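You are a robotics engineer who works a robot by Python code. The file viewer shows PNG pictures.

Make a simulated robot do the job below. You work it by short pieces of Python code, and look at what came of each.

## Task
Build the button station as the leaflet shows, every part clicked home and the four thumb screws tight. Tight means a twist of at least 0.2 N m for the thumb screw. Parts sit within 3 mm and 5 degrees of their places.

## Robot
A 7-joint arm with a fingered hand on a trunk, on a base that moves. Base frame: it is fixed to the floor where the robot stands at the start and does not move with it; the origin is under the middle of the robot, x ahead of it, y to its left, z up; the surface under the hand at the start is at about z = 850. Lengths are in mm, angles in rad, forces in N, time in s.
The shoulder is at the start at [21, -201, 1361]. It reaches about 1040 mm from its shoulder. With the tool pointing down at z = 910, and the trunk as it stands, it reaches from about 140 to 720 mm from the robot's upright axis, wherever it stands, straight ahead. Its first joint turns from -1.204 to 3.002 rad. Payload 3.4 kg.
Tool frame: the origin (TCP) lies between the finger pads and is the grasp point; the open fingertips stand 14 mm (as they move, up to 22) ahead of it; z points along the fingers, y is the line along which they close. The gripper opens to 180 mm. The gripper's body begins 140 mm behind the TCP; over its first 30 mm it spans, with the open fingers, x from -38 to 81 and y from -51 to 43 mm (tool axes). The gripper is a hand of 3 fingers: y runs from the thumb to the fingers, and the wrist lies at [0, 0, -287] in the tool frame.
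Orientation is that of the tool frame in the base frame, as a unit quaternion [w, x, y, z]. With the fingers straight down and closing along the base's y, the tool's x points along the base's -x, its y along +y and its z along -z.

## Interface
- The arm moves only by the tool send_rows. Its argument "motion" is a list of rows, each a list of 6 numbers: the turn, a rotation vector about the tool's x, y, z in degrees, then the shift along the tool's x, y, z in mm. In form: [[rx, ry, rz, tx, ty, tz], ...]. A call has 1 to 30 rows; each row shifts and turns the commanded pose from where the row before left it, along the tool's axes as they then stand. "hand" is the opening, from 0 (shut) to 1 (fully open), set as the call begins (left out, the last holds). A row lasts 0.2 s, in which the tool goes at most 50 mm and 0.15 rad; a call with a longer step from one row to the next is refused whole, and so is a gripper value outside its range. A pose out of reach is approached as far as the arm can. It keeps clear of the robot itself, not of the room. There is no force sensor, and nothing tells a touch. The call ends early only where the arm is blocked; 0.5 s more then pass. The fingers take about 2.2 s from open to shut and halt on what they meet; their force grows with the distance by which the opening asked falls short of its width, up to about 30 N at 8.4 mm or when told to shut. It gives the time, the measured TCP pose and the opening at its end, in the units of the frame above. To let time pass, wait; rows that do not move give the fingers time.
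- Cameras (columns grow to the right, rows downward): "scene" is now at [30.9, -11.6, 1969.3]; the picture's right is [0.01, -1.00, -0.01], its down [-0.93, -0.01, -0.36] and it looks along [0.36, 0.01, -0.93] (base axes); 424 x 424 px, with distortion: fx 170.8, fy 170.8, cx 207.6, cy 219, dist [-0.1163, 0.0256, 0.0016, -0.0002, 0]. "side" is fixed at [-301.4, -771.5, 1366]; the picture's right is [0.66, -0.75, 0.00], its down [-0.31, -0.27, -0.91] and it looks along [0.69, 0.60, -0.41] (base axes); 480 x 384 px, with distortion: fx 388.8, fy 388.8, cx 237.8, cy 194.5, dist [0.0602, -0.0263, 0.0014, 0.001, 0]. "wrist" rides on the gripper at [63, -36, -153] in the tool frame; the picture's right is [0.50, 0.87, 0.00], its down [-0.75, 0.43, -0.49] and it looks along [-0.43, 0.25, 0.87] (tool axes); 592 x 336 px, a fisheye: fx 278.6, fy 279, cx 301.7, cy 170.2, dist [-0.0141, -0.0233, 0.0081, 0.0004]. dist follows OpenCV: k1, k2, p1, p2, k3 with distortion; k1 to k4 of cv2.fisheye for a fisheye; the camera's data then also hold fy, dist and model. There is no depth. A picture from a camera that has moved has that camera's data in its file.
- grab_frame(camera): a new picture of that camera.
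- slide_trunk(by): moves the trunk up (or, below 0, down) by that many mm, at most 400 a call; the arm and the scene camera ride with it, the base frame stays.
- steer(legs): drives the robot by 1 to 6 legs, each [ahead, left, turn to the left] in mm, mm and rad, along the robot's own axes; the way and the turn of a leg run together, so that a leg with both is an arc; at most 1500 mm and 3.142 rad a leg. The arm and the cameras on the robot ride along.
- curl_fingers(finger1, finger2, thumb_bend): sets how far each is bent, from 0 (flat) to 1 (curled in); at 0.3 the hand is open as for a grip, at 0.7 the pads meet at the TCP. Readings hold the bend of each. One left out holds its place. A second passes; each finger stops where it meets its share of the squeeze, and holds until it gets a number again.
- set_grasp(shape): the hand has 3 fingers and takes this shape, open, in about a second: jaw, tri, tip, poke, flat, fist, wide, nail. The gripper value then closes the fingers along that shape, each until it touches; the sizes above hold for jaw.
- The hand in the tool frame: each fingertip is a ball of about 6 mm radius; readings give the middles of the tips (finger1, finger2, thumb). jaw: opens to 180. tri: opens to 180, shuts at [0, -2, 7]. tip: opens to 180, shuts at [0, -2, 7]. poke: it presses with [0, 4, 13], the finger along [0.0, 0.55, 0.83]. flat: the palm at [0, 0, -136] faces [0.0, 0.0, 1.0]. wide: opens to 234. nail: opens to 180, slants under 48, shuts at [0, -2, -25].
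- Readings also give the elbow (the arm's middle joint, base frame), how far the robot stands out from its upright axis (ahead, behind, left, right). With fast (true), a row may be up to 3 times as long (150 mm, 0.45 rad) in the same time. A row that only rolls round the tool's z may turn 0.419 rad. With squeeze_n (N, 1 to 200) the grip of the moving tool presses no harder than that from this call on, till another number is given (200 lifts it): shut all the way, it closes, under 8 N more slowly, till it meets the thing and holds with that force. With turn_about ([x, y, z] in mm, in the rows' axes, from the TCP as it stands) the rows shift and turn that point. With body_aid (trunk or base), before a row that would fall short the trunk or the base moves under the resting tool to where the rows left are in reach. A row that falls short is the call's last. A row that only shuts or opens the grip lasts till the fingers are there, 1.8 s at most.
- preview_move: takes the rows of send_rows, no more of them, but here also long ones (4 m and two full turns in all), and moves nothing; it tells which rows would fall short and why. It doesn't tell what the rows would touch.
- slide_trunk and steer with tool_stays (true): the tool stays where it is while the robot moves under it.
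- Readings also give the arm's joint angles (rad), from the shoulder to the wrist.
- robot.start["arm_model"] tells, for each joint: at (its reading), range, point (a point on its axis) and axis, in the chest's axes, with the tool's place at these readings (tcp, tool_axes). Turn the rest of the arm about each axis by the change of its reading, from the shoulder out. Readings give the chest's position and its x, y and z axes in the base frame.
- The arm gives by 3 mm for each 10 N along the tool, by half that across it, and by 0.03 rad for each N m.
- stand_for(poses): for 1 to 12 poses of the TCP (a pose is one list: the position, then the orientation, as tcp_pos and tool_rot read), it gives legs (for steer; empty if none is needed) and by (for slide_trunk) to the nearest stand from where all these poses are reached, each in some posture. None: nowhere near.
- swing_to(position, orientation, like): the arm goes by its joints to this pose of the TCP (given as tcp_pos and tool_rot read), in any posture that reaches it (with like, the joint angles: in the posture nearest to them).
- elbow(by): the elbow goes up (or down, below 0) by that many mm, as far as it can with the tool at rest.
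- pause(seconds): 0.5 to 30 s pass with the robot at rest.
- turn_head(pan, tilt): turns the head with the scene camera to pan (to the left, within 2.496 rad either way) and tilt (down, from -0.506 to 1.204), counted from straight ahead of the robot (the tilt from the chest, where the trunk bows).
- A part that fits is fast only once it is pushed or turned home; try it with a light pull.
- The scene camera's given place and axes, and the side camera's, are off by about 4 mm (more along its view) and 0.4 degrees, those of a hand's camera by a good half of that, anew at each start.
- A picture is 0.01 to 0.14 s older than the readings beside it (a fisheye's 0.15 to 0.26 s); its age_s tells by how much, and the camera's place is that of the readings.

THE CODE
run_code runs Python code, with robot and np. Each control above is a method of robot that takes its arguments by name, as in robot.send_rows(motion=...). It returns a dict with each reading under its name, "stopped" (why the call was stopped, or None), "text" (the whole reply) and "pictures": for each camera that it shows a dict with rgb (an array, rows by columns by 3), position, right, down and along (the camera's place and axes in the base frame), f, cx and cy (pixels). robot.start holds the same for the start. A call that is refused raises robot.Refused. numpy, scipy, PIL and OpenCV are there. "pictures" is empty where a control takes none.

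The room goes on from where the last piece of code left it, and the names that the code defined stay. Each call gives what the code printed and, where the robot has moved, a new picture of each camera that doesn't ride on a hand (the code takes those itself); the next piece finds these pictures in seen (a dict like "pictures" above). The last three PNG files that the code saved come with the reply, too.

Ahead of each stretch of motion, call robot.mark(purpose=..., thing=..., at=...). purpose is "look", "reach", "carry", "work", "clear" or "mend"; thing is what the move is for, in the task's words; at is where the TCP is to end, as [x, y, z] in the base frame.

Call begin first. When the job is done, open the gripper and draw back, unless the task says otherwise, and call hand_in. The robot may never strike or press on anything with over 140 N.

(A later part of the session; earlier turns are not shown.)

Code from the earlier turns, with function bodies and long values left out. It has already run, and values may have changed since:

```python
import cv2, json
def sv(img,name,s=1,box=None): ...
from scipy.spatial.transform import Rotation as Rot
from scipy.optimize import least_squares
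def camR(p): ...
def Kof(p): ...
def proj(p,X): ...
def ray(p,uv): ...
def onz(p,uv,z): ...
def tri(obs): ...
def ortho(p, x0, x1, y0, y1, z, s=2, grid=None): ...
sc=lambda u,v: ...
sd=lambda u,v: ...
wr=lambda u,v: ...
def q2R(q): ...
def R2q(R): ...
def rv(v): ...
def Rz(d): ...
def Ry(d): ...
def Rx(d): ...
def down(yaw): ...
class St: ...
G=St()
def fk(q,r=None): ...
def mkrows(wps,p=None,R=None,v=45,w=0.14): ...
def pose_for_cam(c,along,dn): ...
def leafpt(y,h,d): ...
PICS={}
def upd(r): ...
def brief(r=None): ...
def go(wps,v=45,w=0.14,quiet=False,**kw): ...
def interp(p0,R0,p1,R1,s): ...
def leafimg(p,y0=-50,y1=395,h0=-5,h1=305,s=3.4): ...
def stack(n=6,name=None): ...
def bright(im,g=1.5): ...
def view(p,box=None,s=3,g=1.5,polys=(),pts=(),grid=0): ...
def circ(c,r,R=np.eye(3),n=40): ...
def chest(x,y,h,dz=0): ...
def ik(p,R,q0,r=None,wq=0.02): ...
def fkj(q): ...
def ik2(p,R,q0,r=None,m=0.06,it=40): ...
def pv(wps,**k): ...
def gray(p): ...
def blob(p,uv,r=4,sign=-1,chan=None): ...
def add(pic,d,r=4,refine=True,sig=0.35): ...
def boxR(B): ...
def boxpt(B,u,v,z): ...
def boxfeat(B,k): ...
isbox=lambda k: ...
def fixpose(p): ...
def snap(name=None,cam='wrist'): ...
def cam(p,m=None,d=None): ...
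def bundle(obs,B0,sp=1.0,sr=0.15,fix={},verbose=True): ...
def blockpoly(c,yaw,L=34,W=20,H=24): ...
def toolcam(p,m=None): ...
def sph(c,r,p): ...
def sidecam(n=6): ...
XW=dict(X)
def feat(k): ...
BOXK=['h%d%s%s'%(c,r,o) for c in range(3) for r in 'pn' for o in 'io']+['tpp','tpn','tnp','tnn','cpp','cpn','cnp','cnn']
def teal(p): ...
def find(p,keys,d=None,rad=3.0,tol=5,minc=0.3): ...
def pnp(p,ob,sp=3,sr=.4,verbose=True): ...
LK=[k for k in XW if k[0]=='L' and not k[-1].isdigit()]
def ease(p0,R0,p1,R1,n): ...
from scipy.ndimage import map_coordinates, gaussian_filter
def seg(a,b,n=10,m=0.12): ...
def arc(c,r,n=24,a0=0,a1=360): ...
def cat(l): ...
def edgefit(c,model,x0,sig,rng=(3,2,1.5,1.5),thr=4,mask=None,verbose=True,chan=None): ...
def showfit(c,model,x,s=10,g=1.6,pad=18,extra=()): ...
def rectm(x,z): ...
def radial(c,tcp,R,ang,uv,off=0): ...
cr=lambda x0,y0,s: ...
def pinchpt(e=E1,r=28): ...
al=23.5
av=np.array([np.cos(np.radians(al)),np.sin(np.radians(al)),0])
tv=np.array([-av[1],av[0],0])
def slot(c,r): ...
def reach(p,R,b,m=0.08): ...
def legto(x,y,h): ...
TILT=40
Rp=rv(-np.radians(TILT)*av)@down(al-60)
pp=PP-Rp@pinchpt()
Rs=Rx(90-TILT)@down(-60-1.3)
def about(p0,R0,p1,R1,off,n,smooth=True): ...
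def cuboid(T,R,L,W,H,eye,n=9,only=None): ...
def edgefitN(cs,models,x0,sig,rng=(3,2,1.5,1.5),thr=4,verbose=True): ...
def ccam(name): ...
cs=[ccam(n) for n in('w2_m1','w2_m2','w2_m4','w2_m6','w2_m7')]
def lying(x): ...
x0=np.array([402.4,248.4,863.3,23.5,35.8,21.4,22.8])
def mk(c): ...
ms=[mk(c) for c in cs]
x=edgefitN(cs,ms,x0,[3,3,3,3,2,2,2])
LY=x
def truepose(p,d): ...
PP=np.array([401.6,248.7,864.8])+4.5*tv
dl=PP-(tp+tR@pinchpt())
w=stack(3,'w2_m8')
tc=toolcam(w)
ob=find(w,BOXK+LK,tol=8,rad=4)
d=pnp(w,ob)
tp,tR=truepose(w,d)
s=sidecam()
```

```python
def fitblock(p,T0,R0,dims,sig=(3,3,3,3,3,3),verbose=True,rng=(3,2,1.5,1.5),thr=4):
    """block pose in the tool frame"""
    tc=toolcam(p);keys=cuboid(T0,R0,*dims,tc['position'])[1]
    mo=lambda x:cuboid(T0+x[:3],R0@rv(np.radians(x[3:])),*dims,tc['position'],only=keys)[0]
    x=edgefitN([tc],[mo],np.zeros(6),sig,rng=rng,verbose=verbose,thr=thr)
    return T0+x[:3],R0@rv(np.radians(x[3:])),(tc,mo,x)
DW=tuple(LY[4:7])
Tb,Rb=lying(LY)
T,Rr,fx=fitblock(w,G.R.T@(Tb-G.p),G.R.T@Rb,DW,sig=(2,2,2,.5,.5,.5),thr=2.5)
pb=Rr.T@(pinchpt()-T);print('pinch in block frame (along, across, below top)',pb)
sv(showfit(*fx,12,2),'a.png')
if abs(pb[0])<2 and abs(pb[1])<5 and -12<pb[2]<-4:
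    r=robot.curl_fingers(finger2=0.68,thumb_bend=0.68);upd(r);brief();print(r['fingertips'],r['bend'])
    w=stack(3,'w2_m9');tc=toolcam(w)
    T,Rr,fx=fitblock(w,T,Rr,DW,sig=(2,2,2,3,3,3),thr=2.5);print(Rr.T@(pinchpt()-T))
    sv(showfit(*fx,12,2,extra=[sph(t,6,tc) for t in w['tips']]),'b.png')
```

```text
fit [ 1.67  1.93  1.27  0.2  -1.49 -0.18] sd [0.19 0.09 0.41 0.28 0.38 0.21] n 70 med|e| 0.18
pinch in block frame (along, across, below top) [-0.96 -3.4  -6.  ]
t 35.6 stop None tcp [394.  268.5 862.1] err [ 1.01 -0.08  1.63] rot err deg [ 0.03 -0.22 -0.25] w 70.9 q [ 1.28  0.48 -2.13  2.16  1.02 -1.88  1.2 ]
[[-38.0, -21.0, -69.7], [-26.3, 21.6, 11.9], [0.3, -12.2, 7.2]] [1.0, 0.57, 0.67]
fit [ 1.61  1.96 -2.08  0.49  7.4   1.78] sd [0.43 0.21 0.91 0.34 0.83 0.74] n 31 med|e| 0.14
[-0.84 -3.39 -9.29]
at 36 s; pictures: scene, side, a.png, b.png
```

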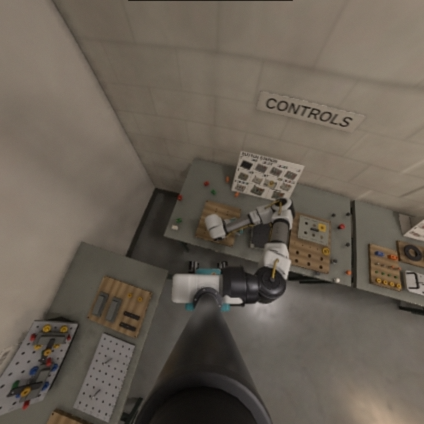

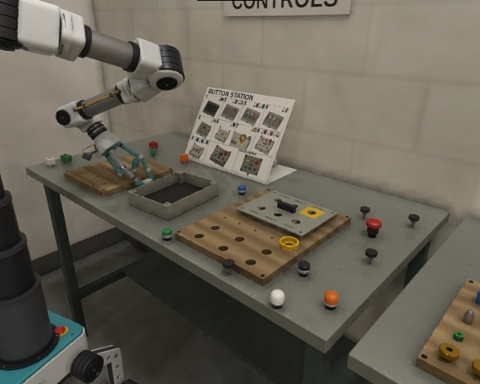

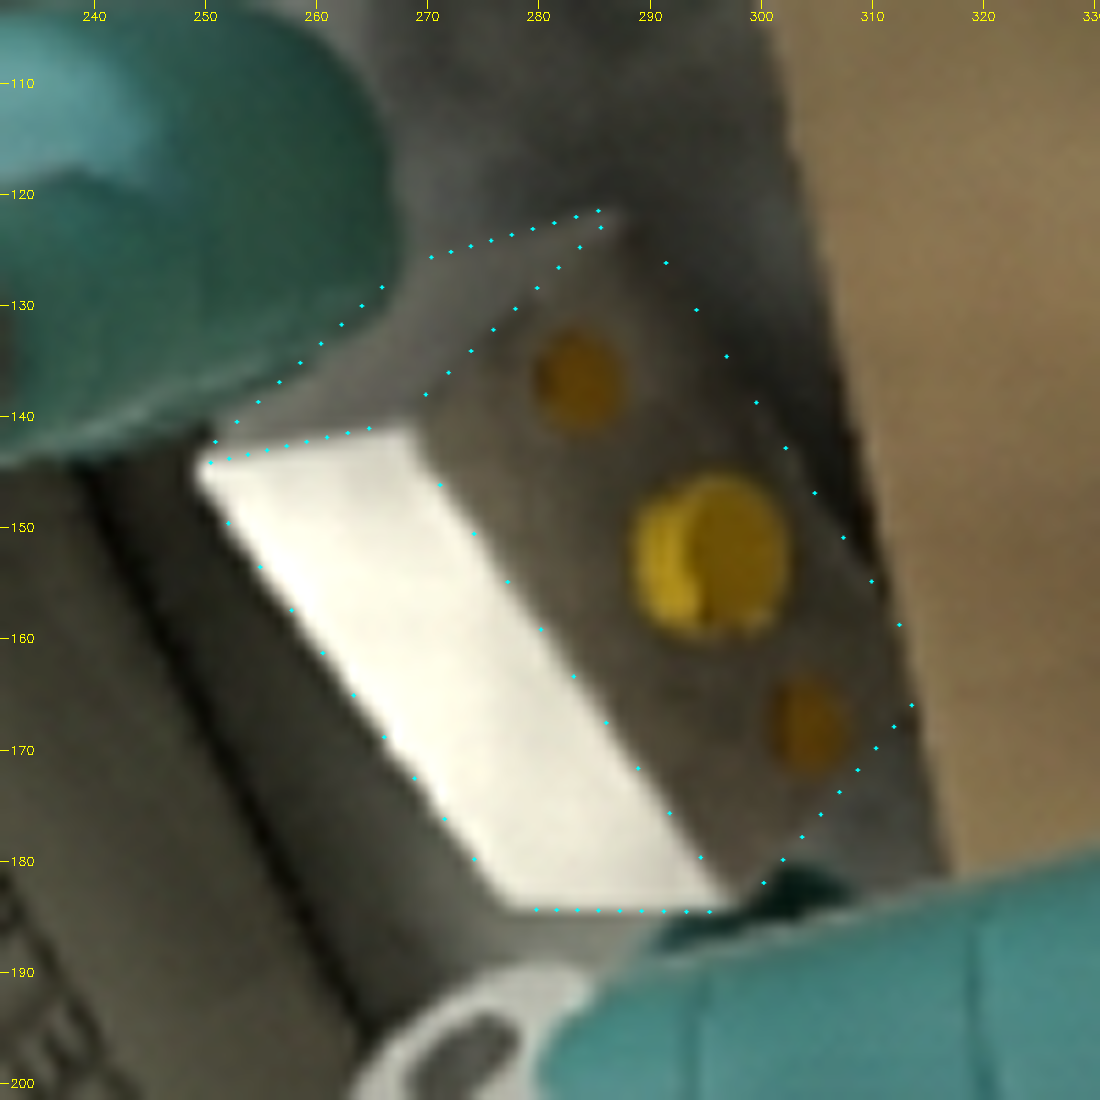

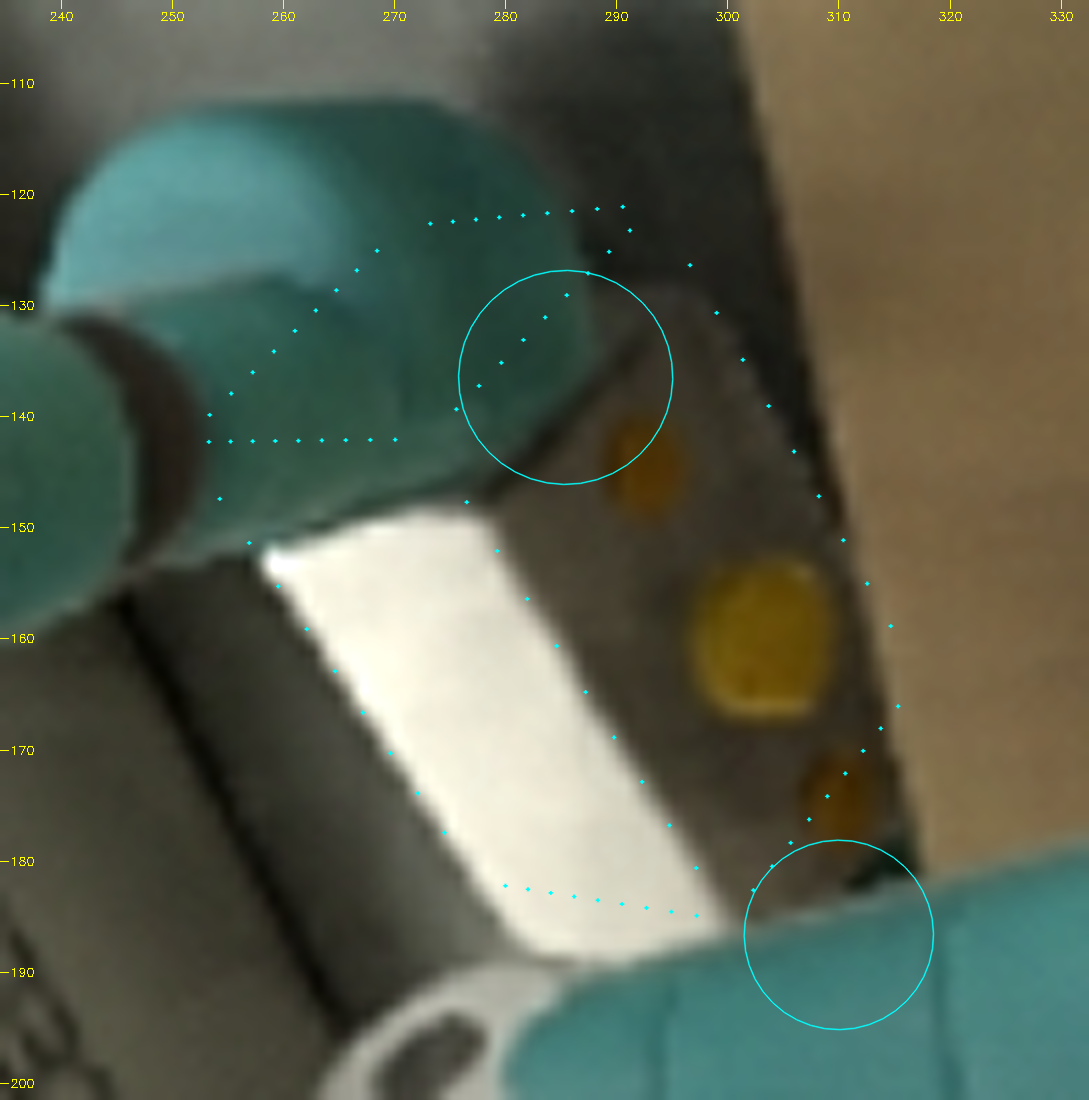

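```python
r=robot.pause(seconds=0.6);upd(r);brief();print(r['fingertips'],r['bend'])
w=stack(3,'w2_m10');tc=toolcam(w)
sv(view(tc,(220,90,370,230),8,2,[sph(t,6,tc) for t in w['tips']],[pinchpt()],grid=10),'a.png')
s=sidecam()
sv(view(s,(90,135,180,210),12,1.5,[sph(G.mp+G.mR@t,6,s) for t in w['tips']]),'b.png')
```

```text
t 36.2 stop None tcp [394.  268.5 861.8] err [ 1.01 -0.08  1.33] rot err deg [ 0.17 -0.16 -0.25] w 69.9 q [ 1.28  0.48 -2.13  2.16  1.02 -1.88  1.19]
[[-38.0, -21.0, -69.7], [-28.0, 22.2, 12.6], [-0.1, -10.0, 5.0]] [1.0, 0.57, 0.67]
at 36 s; pictures: scene, side, a.png, b.png
```

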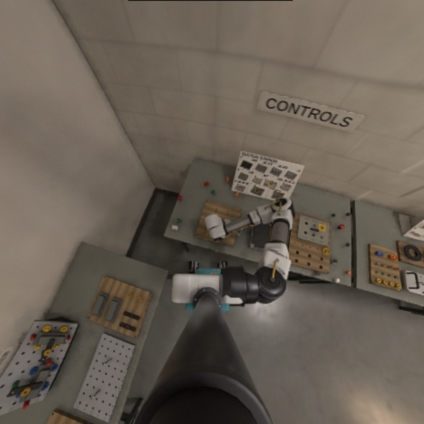

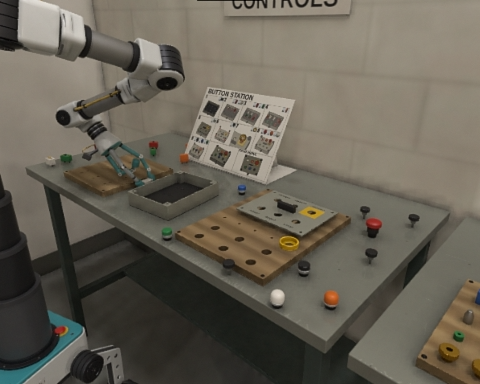

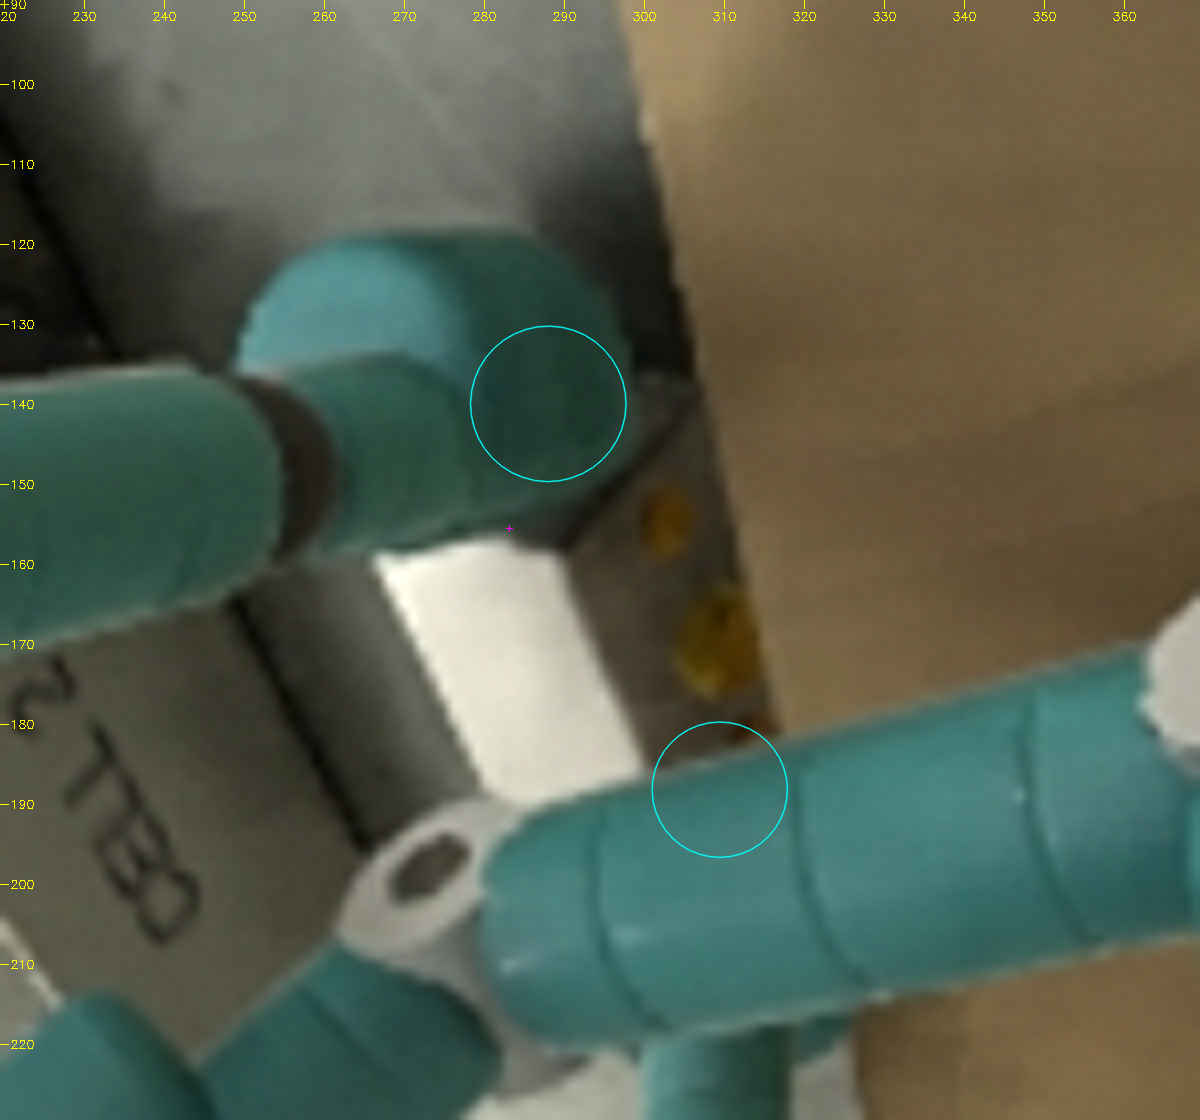

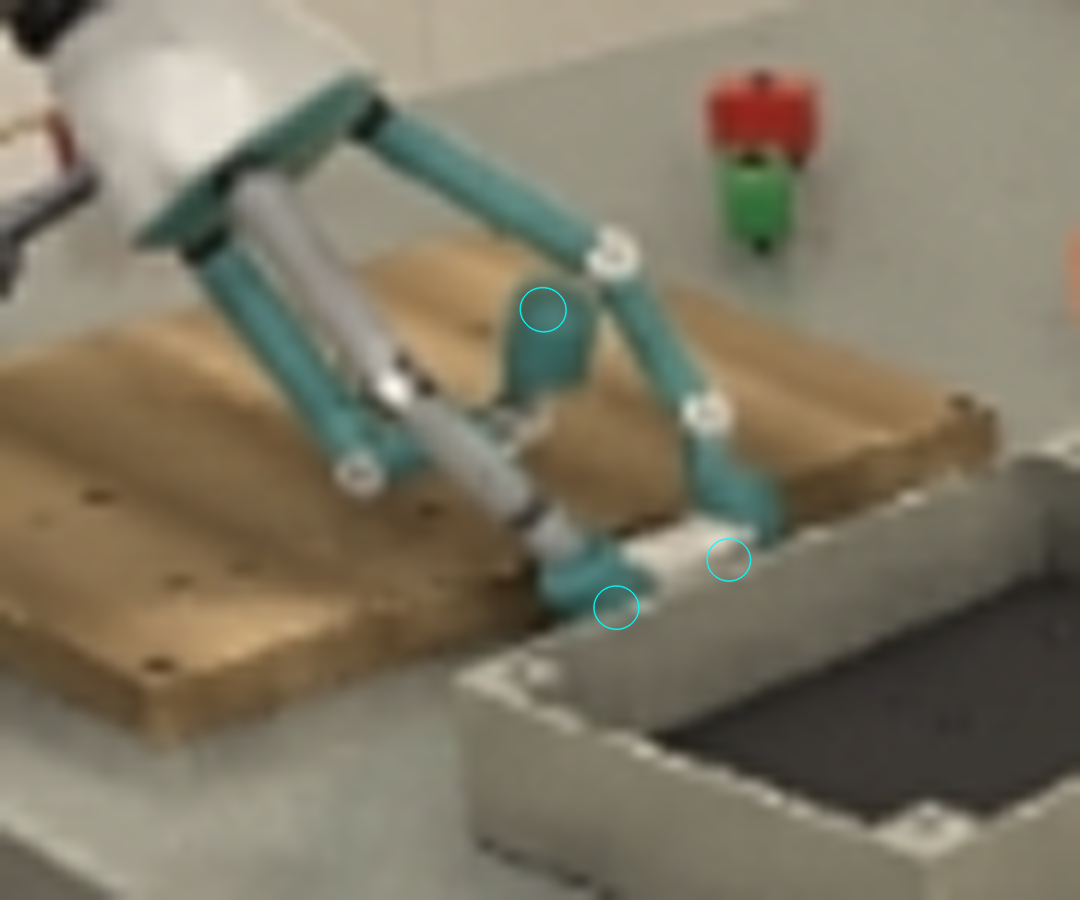

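```python
go(ease(G.p,G.R,G.p+[2,-4,40],G.R,6));print(G.r['fingertips'],G.r['bend'])
w=stack(3,'w2_m11');tc=toolcam(w)
sv(view(tc,(220,90,370,230),8,2,[sph(t,6,tc) for t in w['tips']],[pinchpt()],grid=10),'a.png')
s=sidecam();PICS['s_m11']=s
sv(view(s,(90,125,180,200),14,1.5,[sph(G.mp+G.mR@t,6,s) for t in w['tips']]),'b.png')
```

```text
t 37.9 stop None tcp [395.7 264.4 899.9] err [ 0.71 -0.18 -0.57] rot err deg [ 0.31 -0.03 -0.12] w 69.8 q [ 1.4   0.5  -2.15  2.25  1.12 -1.87  1.22]
[[-38.0, -21.0, -69.7], [-27.8, 24.0, 12.6], [-0.4, -7.9, 4.6]] [1.0, 0.56, 0.67]
at 38 s; pictures: scene, side, a.png, b.png
```

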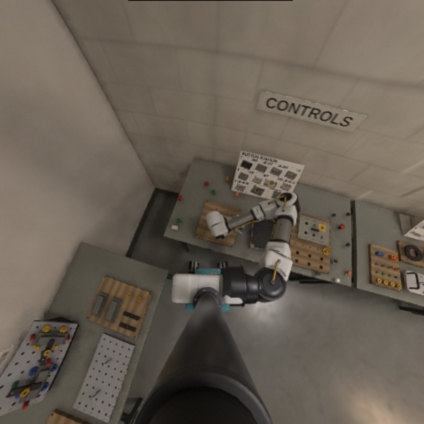

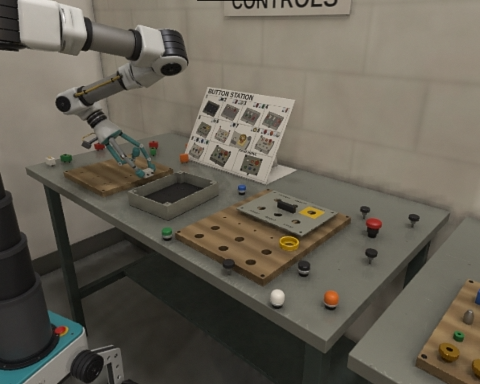

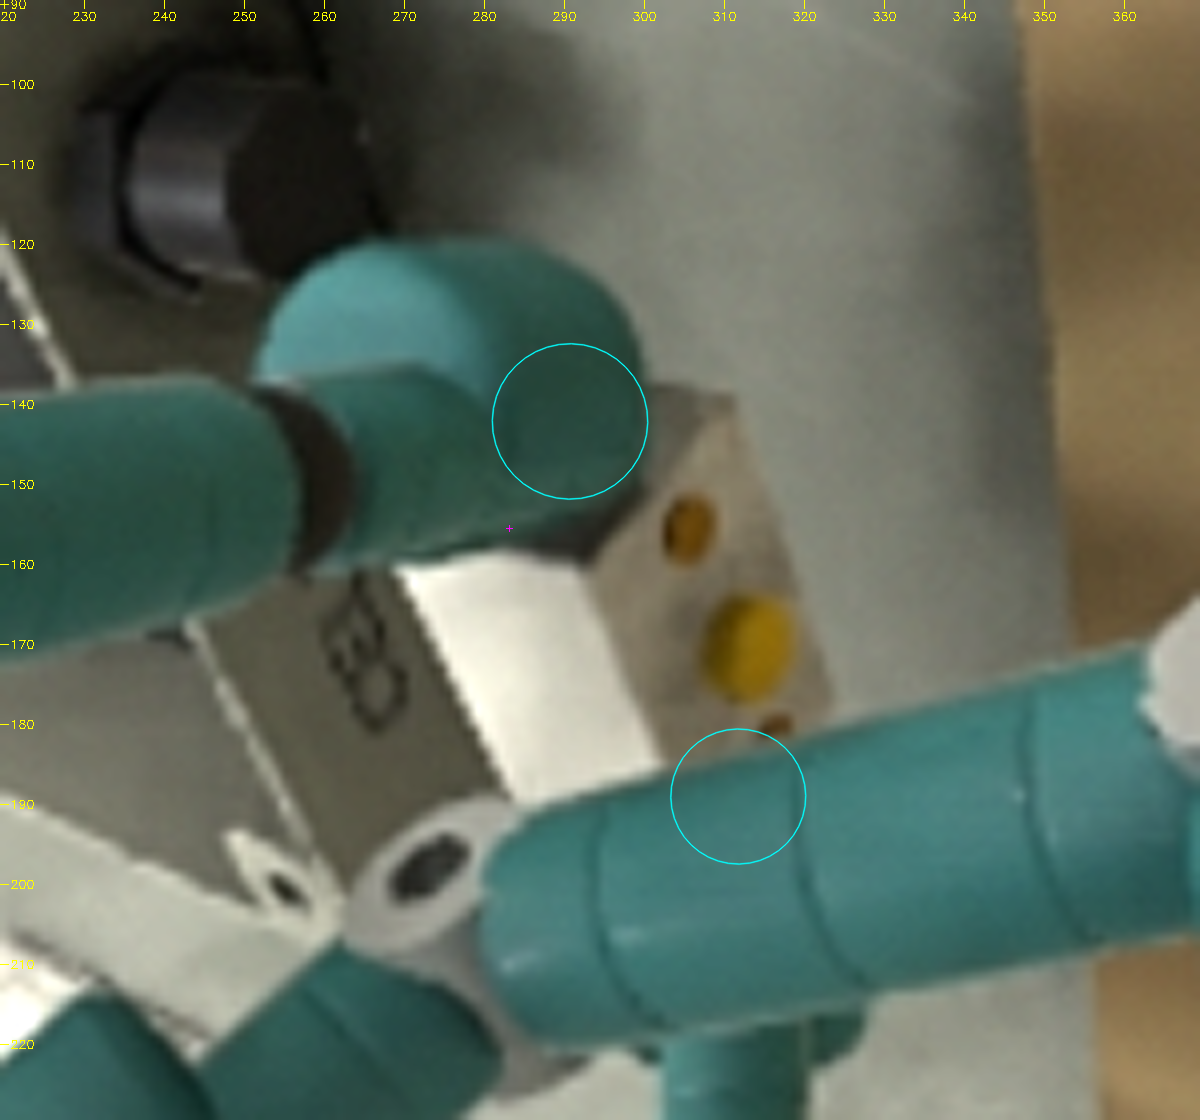

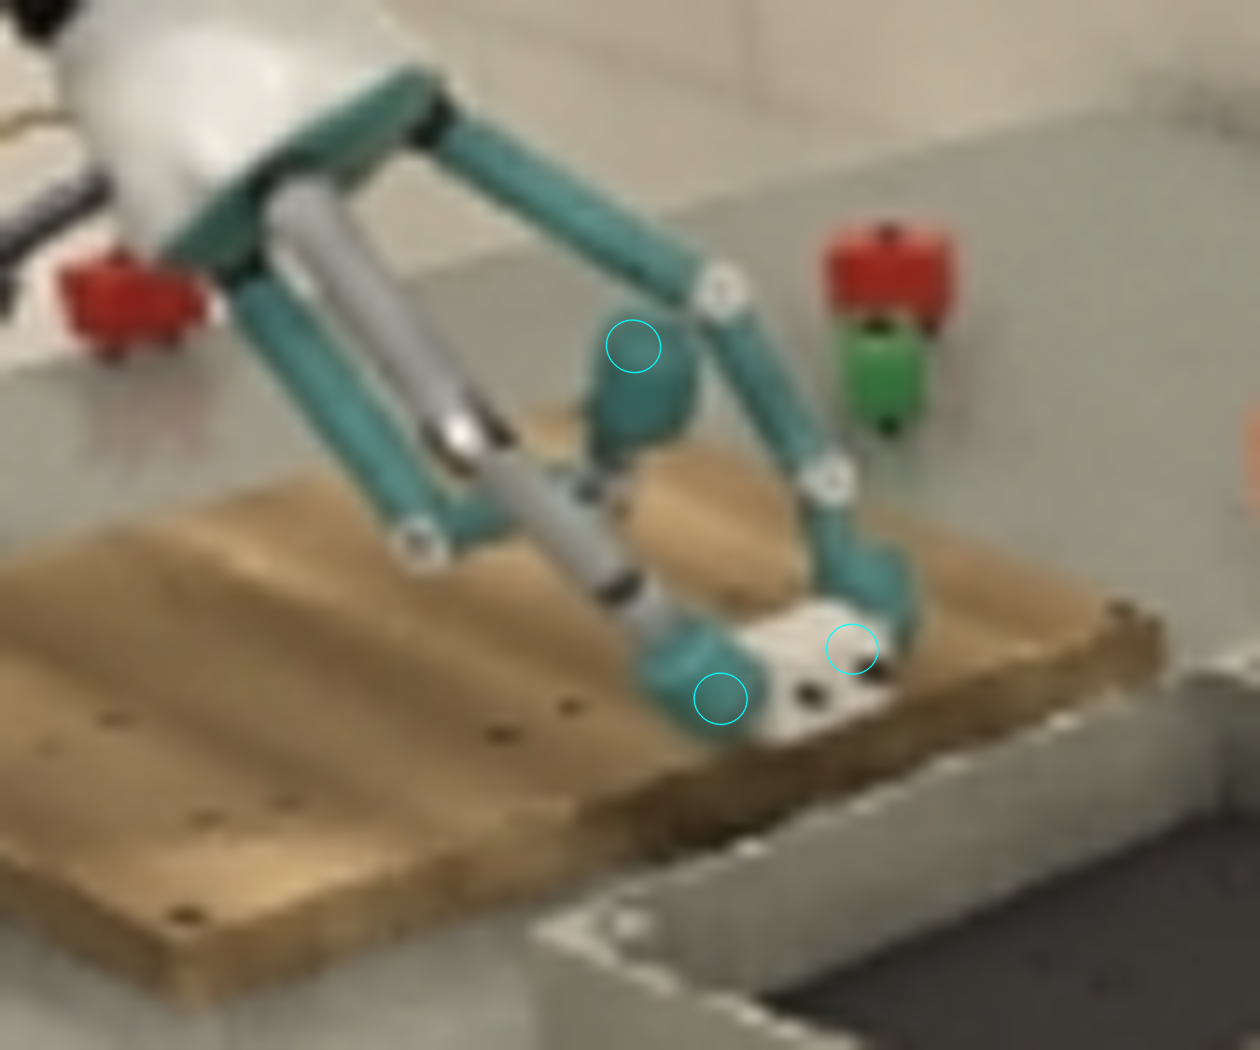

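```python
L_,W_,H_=DW
def fitpts(p,pts,T0,R0,extra=None):
    tc=toolcam(p);Xb=np.array([a for a,b in pts],float);U=np.array([b for a,b in pts],float)
    def f(x):
        R=R0@rv(np.radians(x[3:]));r=[(proj(tc,Xb@R.T+T0+x[:3])-U).ravel()/.5,x/20]
        if extra is not None: r.append(extra(T0+x[:3],R))
        return np.concatenate(r)
    s=least_squares(f,np.zeros(6));print(s.fun.round(1));return T0+s.x[:3],R0@rv(np.radians(s.x[3:]))
pts=[((-L_/2,W_/2,0),(311.5,138.8)),((-L_/2,-W_/2,0),(291.8,159.8)),((-L_/2,-W_/2,-H_),(268.8,160)),((-12.4,0,.3),(305.5,155.7)),((0,0,3.3),(314.3,170))]
T0,R0=G.R.T@(Tb-(G.p-[2,-4,40])),G.R.T@Rb
T,Rr=fitpts(w,pts,T0,R0)
T,Rr,fx=fitblock(w,T,Rr,DW,sig=(2,2,2,3,3,3),thr=3)
print('T',T,'rot vs before',np.degrees(Rot.from_matrix(R0.T@Rr).as_rotvec()))
for t in w['tips'][1:]: print('tip in block',Rr.T@(t-T))
sv(showfit(*fx,12,2),'a.png')
def blockwire(T,R,dims,Lp=6.5):
    L,W,H=dims;s=np.array([[1,1],[1,-1],[-1,-1],[-1,1],[1,1]])*[L/2,W/2];t=np.c_[s,np.zeros(5)];b=t-[0,0,H]
    pl=[t,b]+[np.array([t[i],b[i]]) for i in range(4)]+[circ([a,0,-H-Lp],2.8) for a in(-10,10)]
    return [q@R.T+T for q in pl]
sv(view(s,(130,155,170,190),28,1.5,blockwire(G.p+G.R@T+[0,0,1],G.R@Rr,DW)),'b.png')
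print(G.R@Rr)
```

```text
[-3.2  1.6  0.4 -0.4 -0.  -2.3 -0.9  0.1  3.7  1.  -0.2  1.   0.2 -0.1  0.3 -0. ]
fit [ 1.   -2.88 -3.84  2.31 12.59  2.55] sd [0.28 0.17 0.6  0.36 0.44 0.43] n 41 med|e| 0.14
T [-12.04  12.62   5.73] rot vs before [ 1.37 18.46  1.98]
tip in block [20.17 -0.69 -4.23]
tip in block [-22.54  -0.26  -7.03]
[[ 1.   -0.04 -0.08]
 [ 0.08  0.01  1.  ]
 [-0.04 -1.    0.02]]
at 38 s; pictures: a.png, b.png
```

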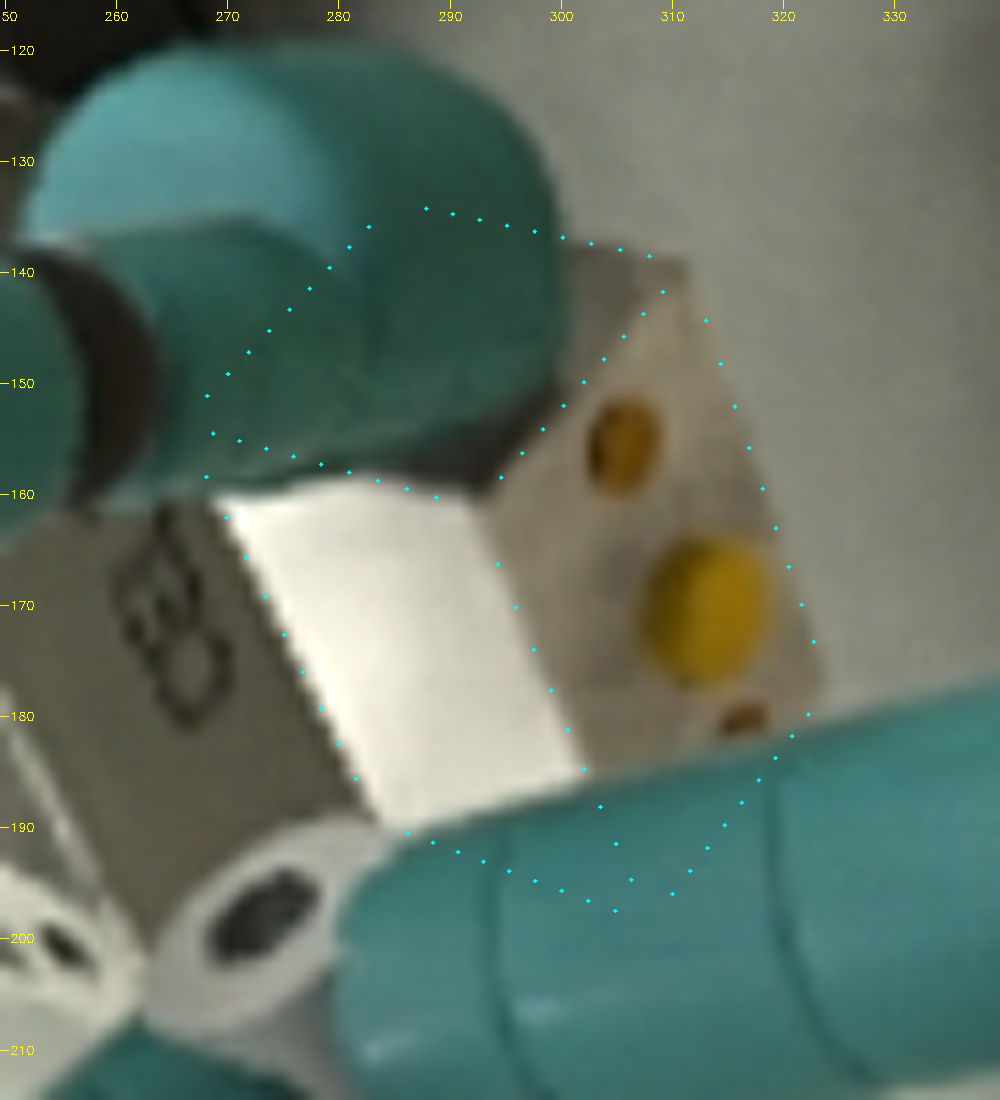

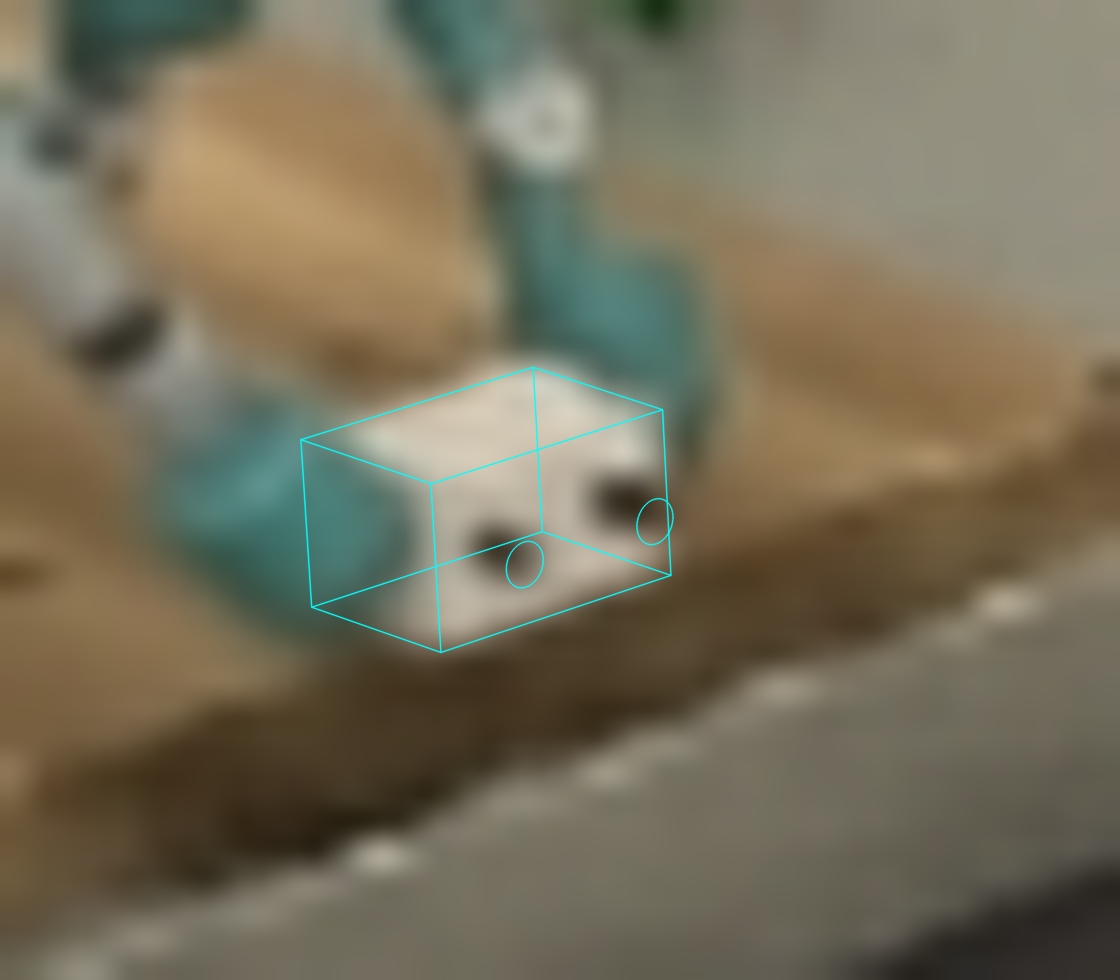

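```python
TB,RB_=T.copy(),Rr.copy()
def handfor(Tt,Rt,T,R): Rh=Rt@R.T;return Tt-Rh@T,Rh
HA,HB=XW['Ld'],XW['Le'];H=(HA+HB)/2;hy=np.degrees(np.arctan2(*(HB-HA)[1::-1]));print(H,hy)
p1,R1=handfor(H+[0,0,H_+18],Rz(hy),TB,RB_);print(p1,R1[:,2])
cur=G.p+G.R@TB
path=[]
n=16
for a in np.linspace(0,1,n+1)[1:]:
    a=a*a*(3-2*a);c,R=interp(cur,G.R,H+[0,0,H_+18],R1,a);c=c+[0,0,28*np.sin(np.pi*a)];path.append((c-R@TB,R,50,.15))
t=pv(path)
if t.startswith('every'):
    robot.mark(purpose='mend',thing='white lamp block',at=p1.tolist())
    go(path);print(G.r['fingertips'])
    w=stack(3,'w2_m12');tc=toolcam(w)
    ob=find(w,BOXK+LK,tol=8,rad=4);print(list(ob));d=pnp(w,ob);tp,tR=truepose(w,d);print('true tcp',tp,'cmd',G.p)
    sv(view(tc,None,2.5,1.6,blockwire(TB,RB_,DW),grid=20),'a.png')
    s=sidecam();sv(view(s,(70,115,190,200),11,1.5,blockwire(G.p+G.R@TB,G.R@RB_,DW)),'b.png')
```

```text
[395.56 410.76 871.83] -1.4760541154660498
[377.25 410.19 913.39] [ 0.25  0.74 -0.62]
16 every row is in reach
fingertips at the last pose, as now bent (base frame): [[370.0, 330.0, 926.0], [417.0, 410.0, 909.0], [374.0, 412.0, 906.0]]
t 42.7 stop None tcp [378.1 409.6 912.8] err [ 0.85 -0.59 -0.59] rot err deg [ 0.26 -0.01 -0.25] w 69.4 q [-0.35  0.18 -0.09  2.42  0.75 -1.35 -0.07]
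[[-38.0, -21.0, -69.7], [-27.8, 24.0, 12.6], [-0.4, -7.9, 4.6]]
['La', 'Lb', 'Lc', 'Lf', 'Lg', 'Lj']
pnp d [-2.5  -0.83  2.26 -0.26  0.39 -0.01] sd [0.14 0.15 0.3  0.16 0.15 0.05] n 6 med 0.17 []
true tcp [376.21 409.04 916.27] cmd [377.25 410.19 913.39]
at 43 s; pictures: scene, side, a.png, b.png
```

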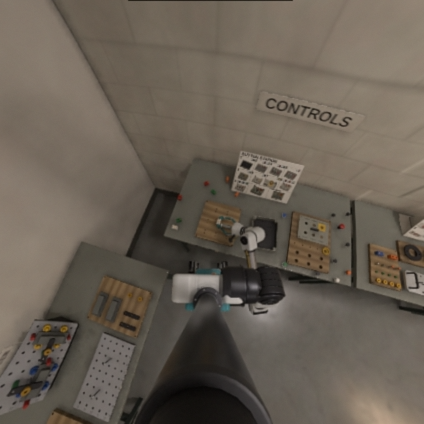

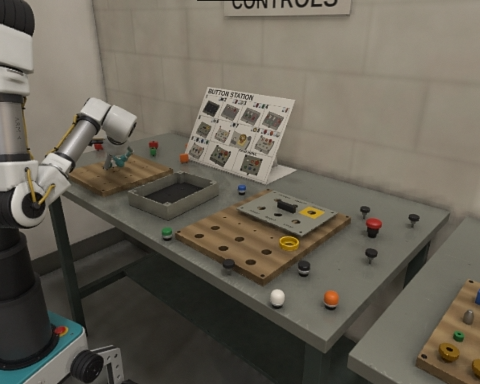

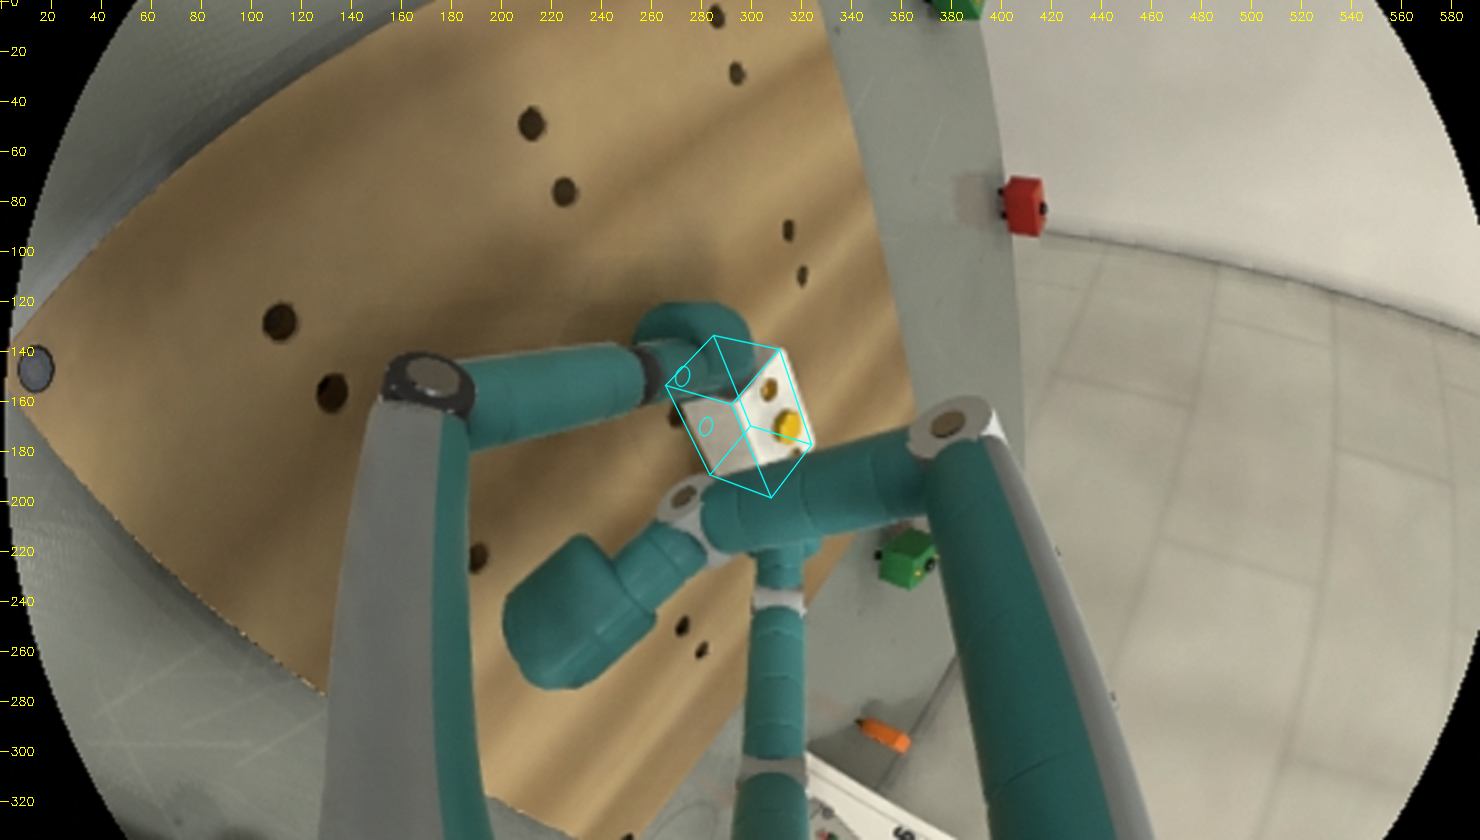

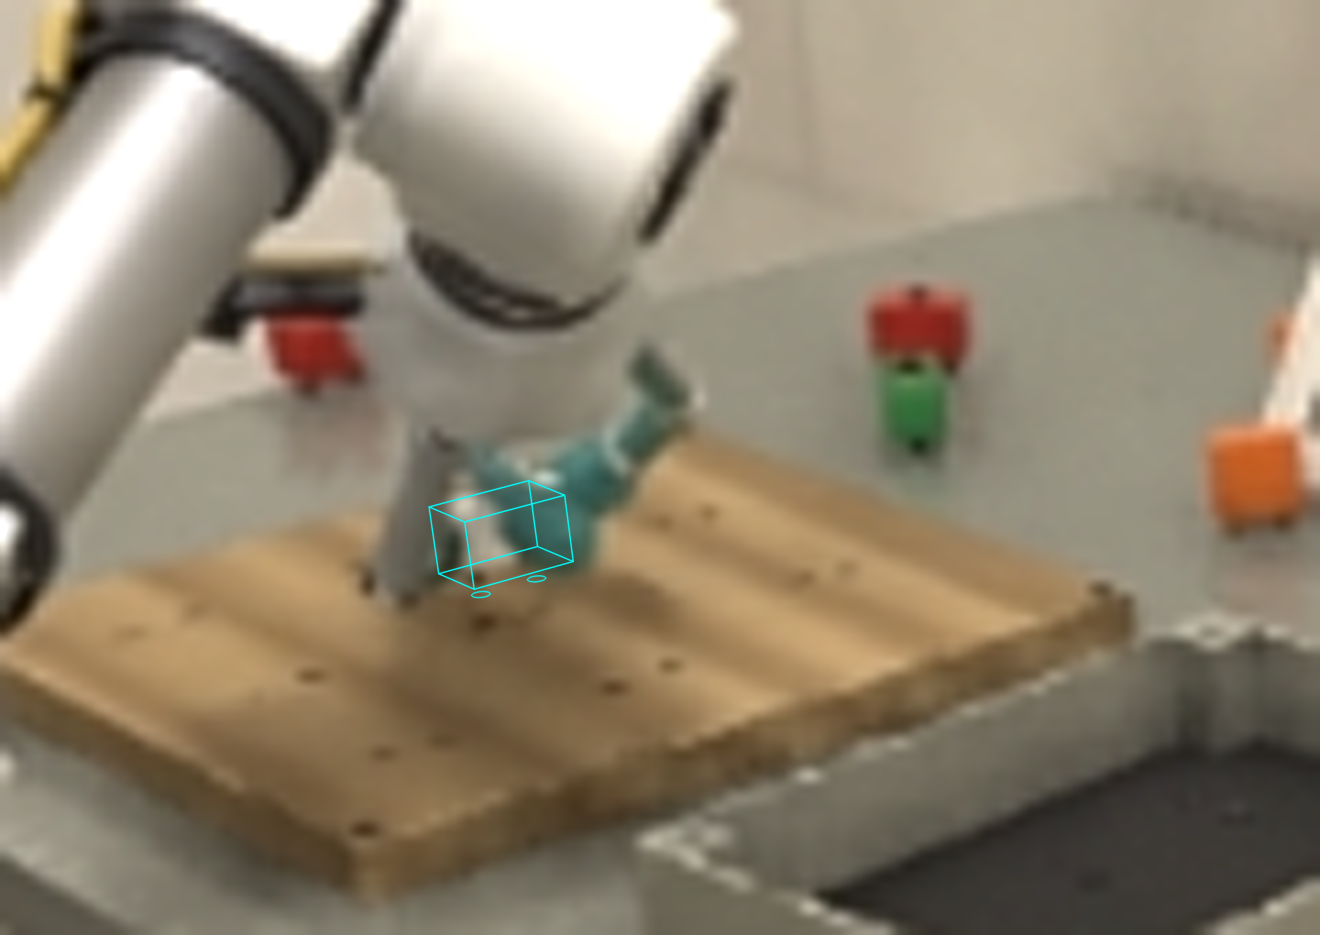

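```python
T,Rr,fx=fitblock(w,TB,RB_,DW,sig=(2,2,2,3,3,3),thr=3);print(T-TB,np.degrees(Rot.from_matrix(RB_.T@Rr).as_rotvec()))
sv(showfit(*fx,12,1.5),'a.png')
def rimpnp(p,keys,d0,r0=3.7,**k):
    c=cam(p,None,d0);tp,tR=truepose(p,d0)
    def mo(x):
        Pp,Tt=cat([arc(feat(k),r0+x[6],16) for k in keys]);Rx_=rv(np.radians(x[3:6]))
        return (Pp-tp-x[:3])@Rx_+tp,Tt@Rx_
    x=edgefitN([c],[mo],np.zeros(7),[2,2,2,.3,.3,.3,.5],**k)
    return d0+x[:6],(c,mo,x)
d2,fx2=rimpnp(w,['La','Lb','Lc','Lf','Lg','Lh','Li','Lj'],d)
sv(showfit(*fx2,5,1.6),'b.png')
tp,tR=truepose(w,d2);print(tp,G.p)
Tw,Rw=tp+tR@T,tR@Rr
print('block top',Tw,'tilt',np.degrees(Rot.from_matrix(Rw).as_rotvec()))
for a,Hh in((-10,HA),(10,HB)): print('pin-hole',Tw+Rw@[a,0,-H_-6.5]-Hh)
print(G.r['elbow'])
```

```text
fit [ 1.33  0.2  -1.16  1.56 -0.52  0.38] sd [0.25 0.16 0.53 0.38 0.37 0.35] n 42 med|e| 0.13
[ 1.33  0.2  -1.16] [ 1.56 -0.52  0.38]
fit [ 0.05 -0.11  0.36 -0.12  0.18 -0.02  0.05] sd [0.07 0.08 0.16 0.09 0.08 0.04 0.03] n 96 med|e| 0.23
[376.25 408.93 916.63] [377.25 410.19 913.39]
block top [393.56 409.39 916.9 ] tilt [ 1.3  -0.08 -1.45]
pin-hole [-2.   -0.71 16.05]
pin-hole [-1.91 -0.7  16.07]
[-36.1, 100.7, 992.2]
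at 43 s; pictures: a.png, b.png
```

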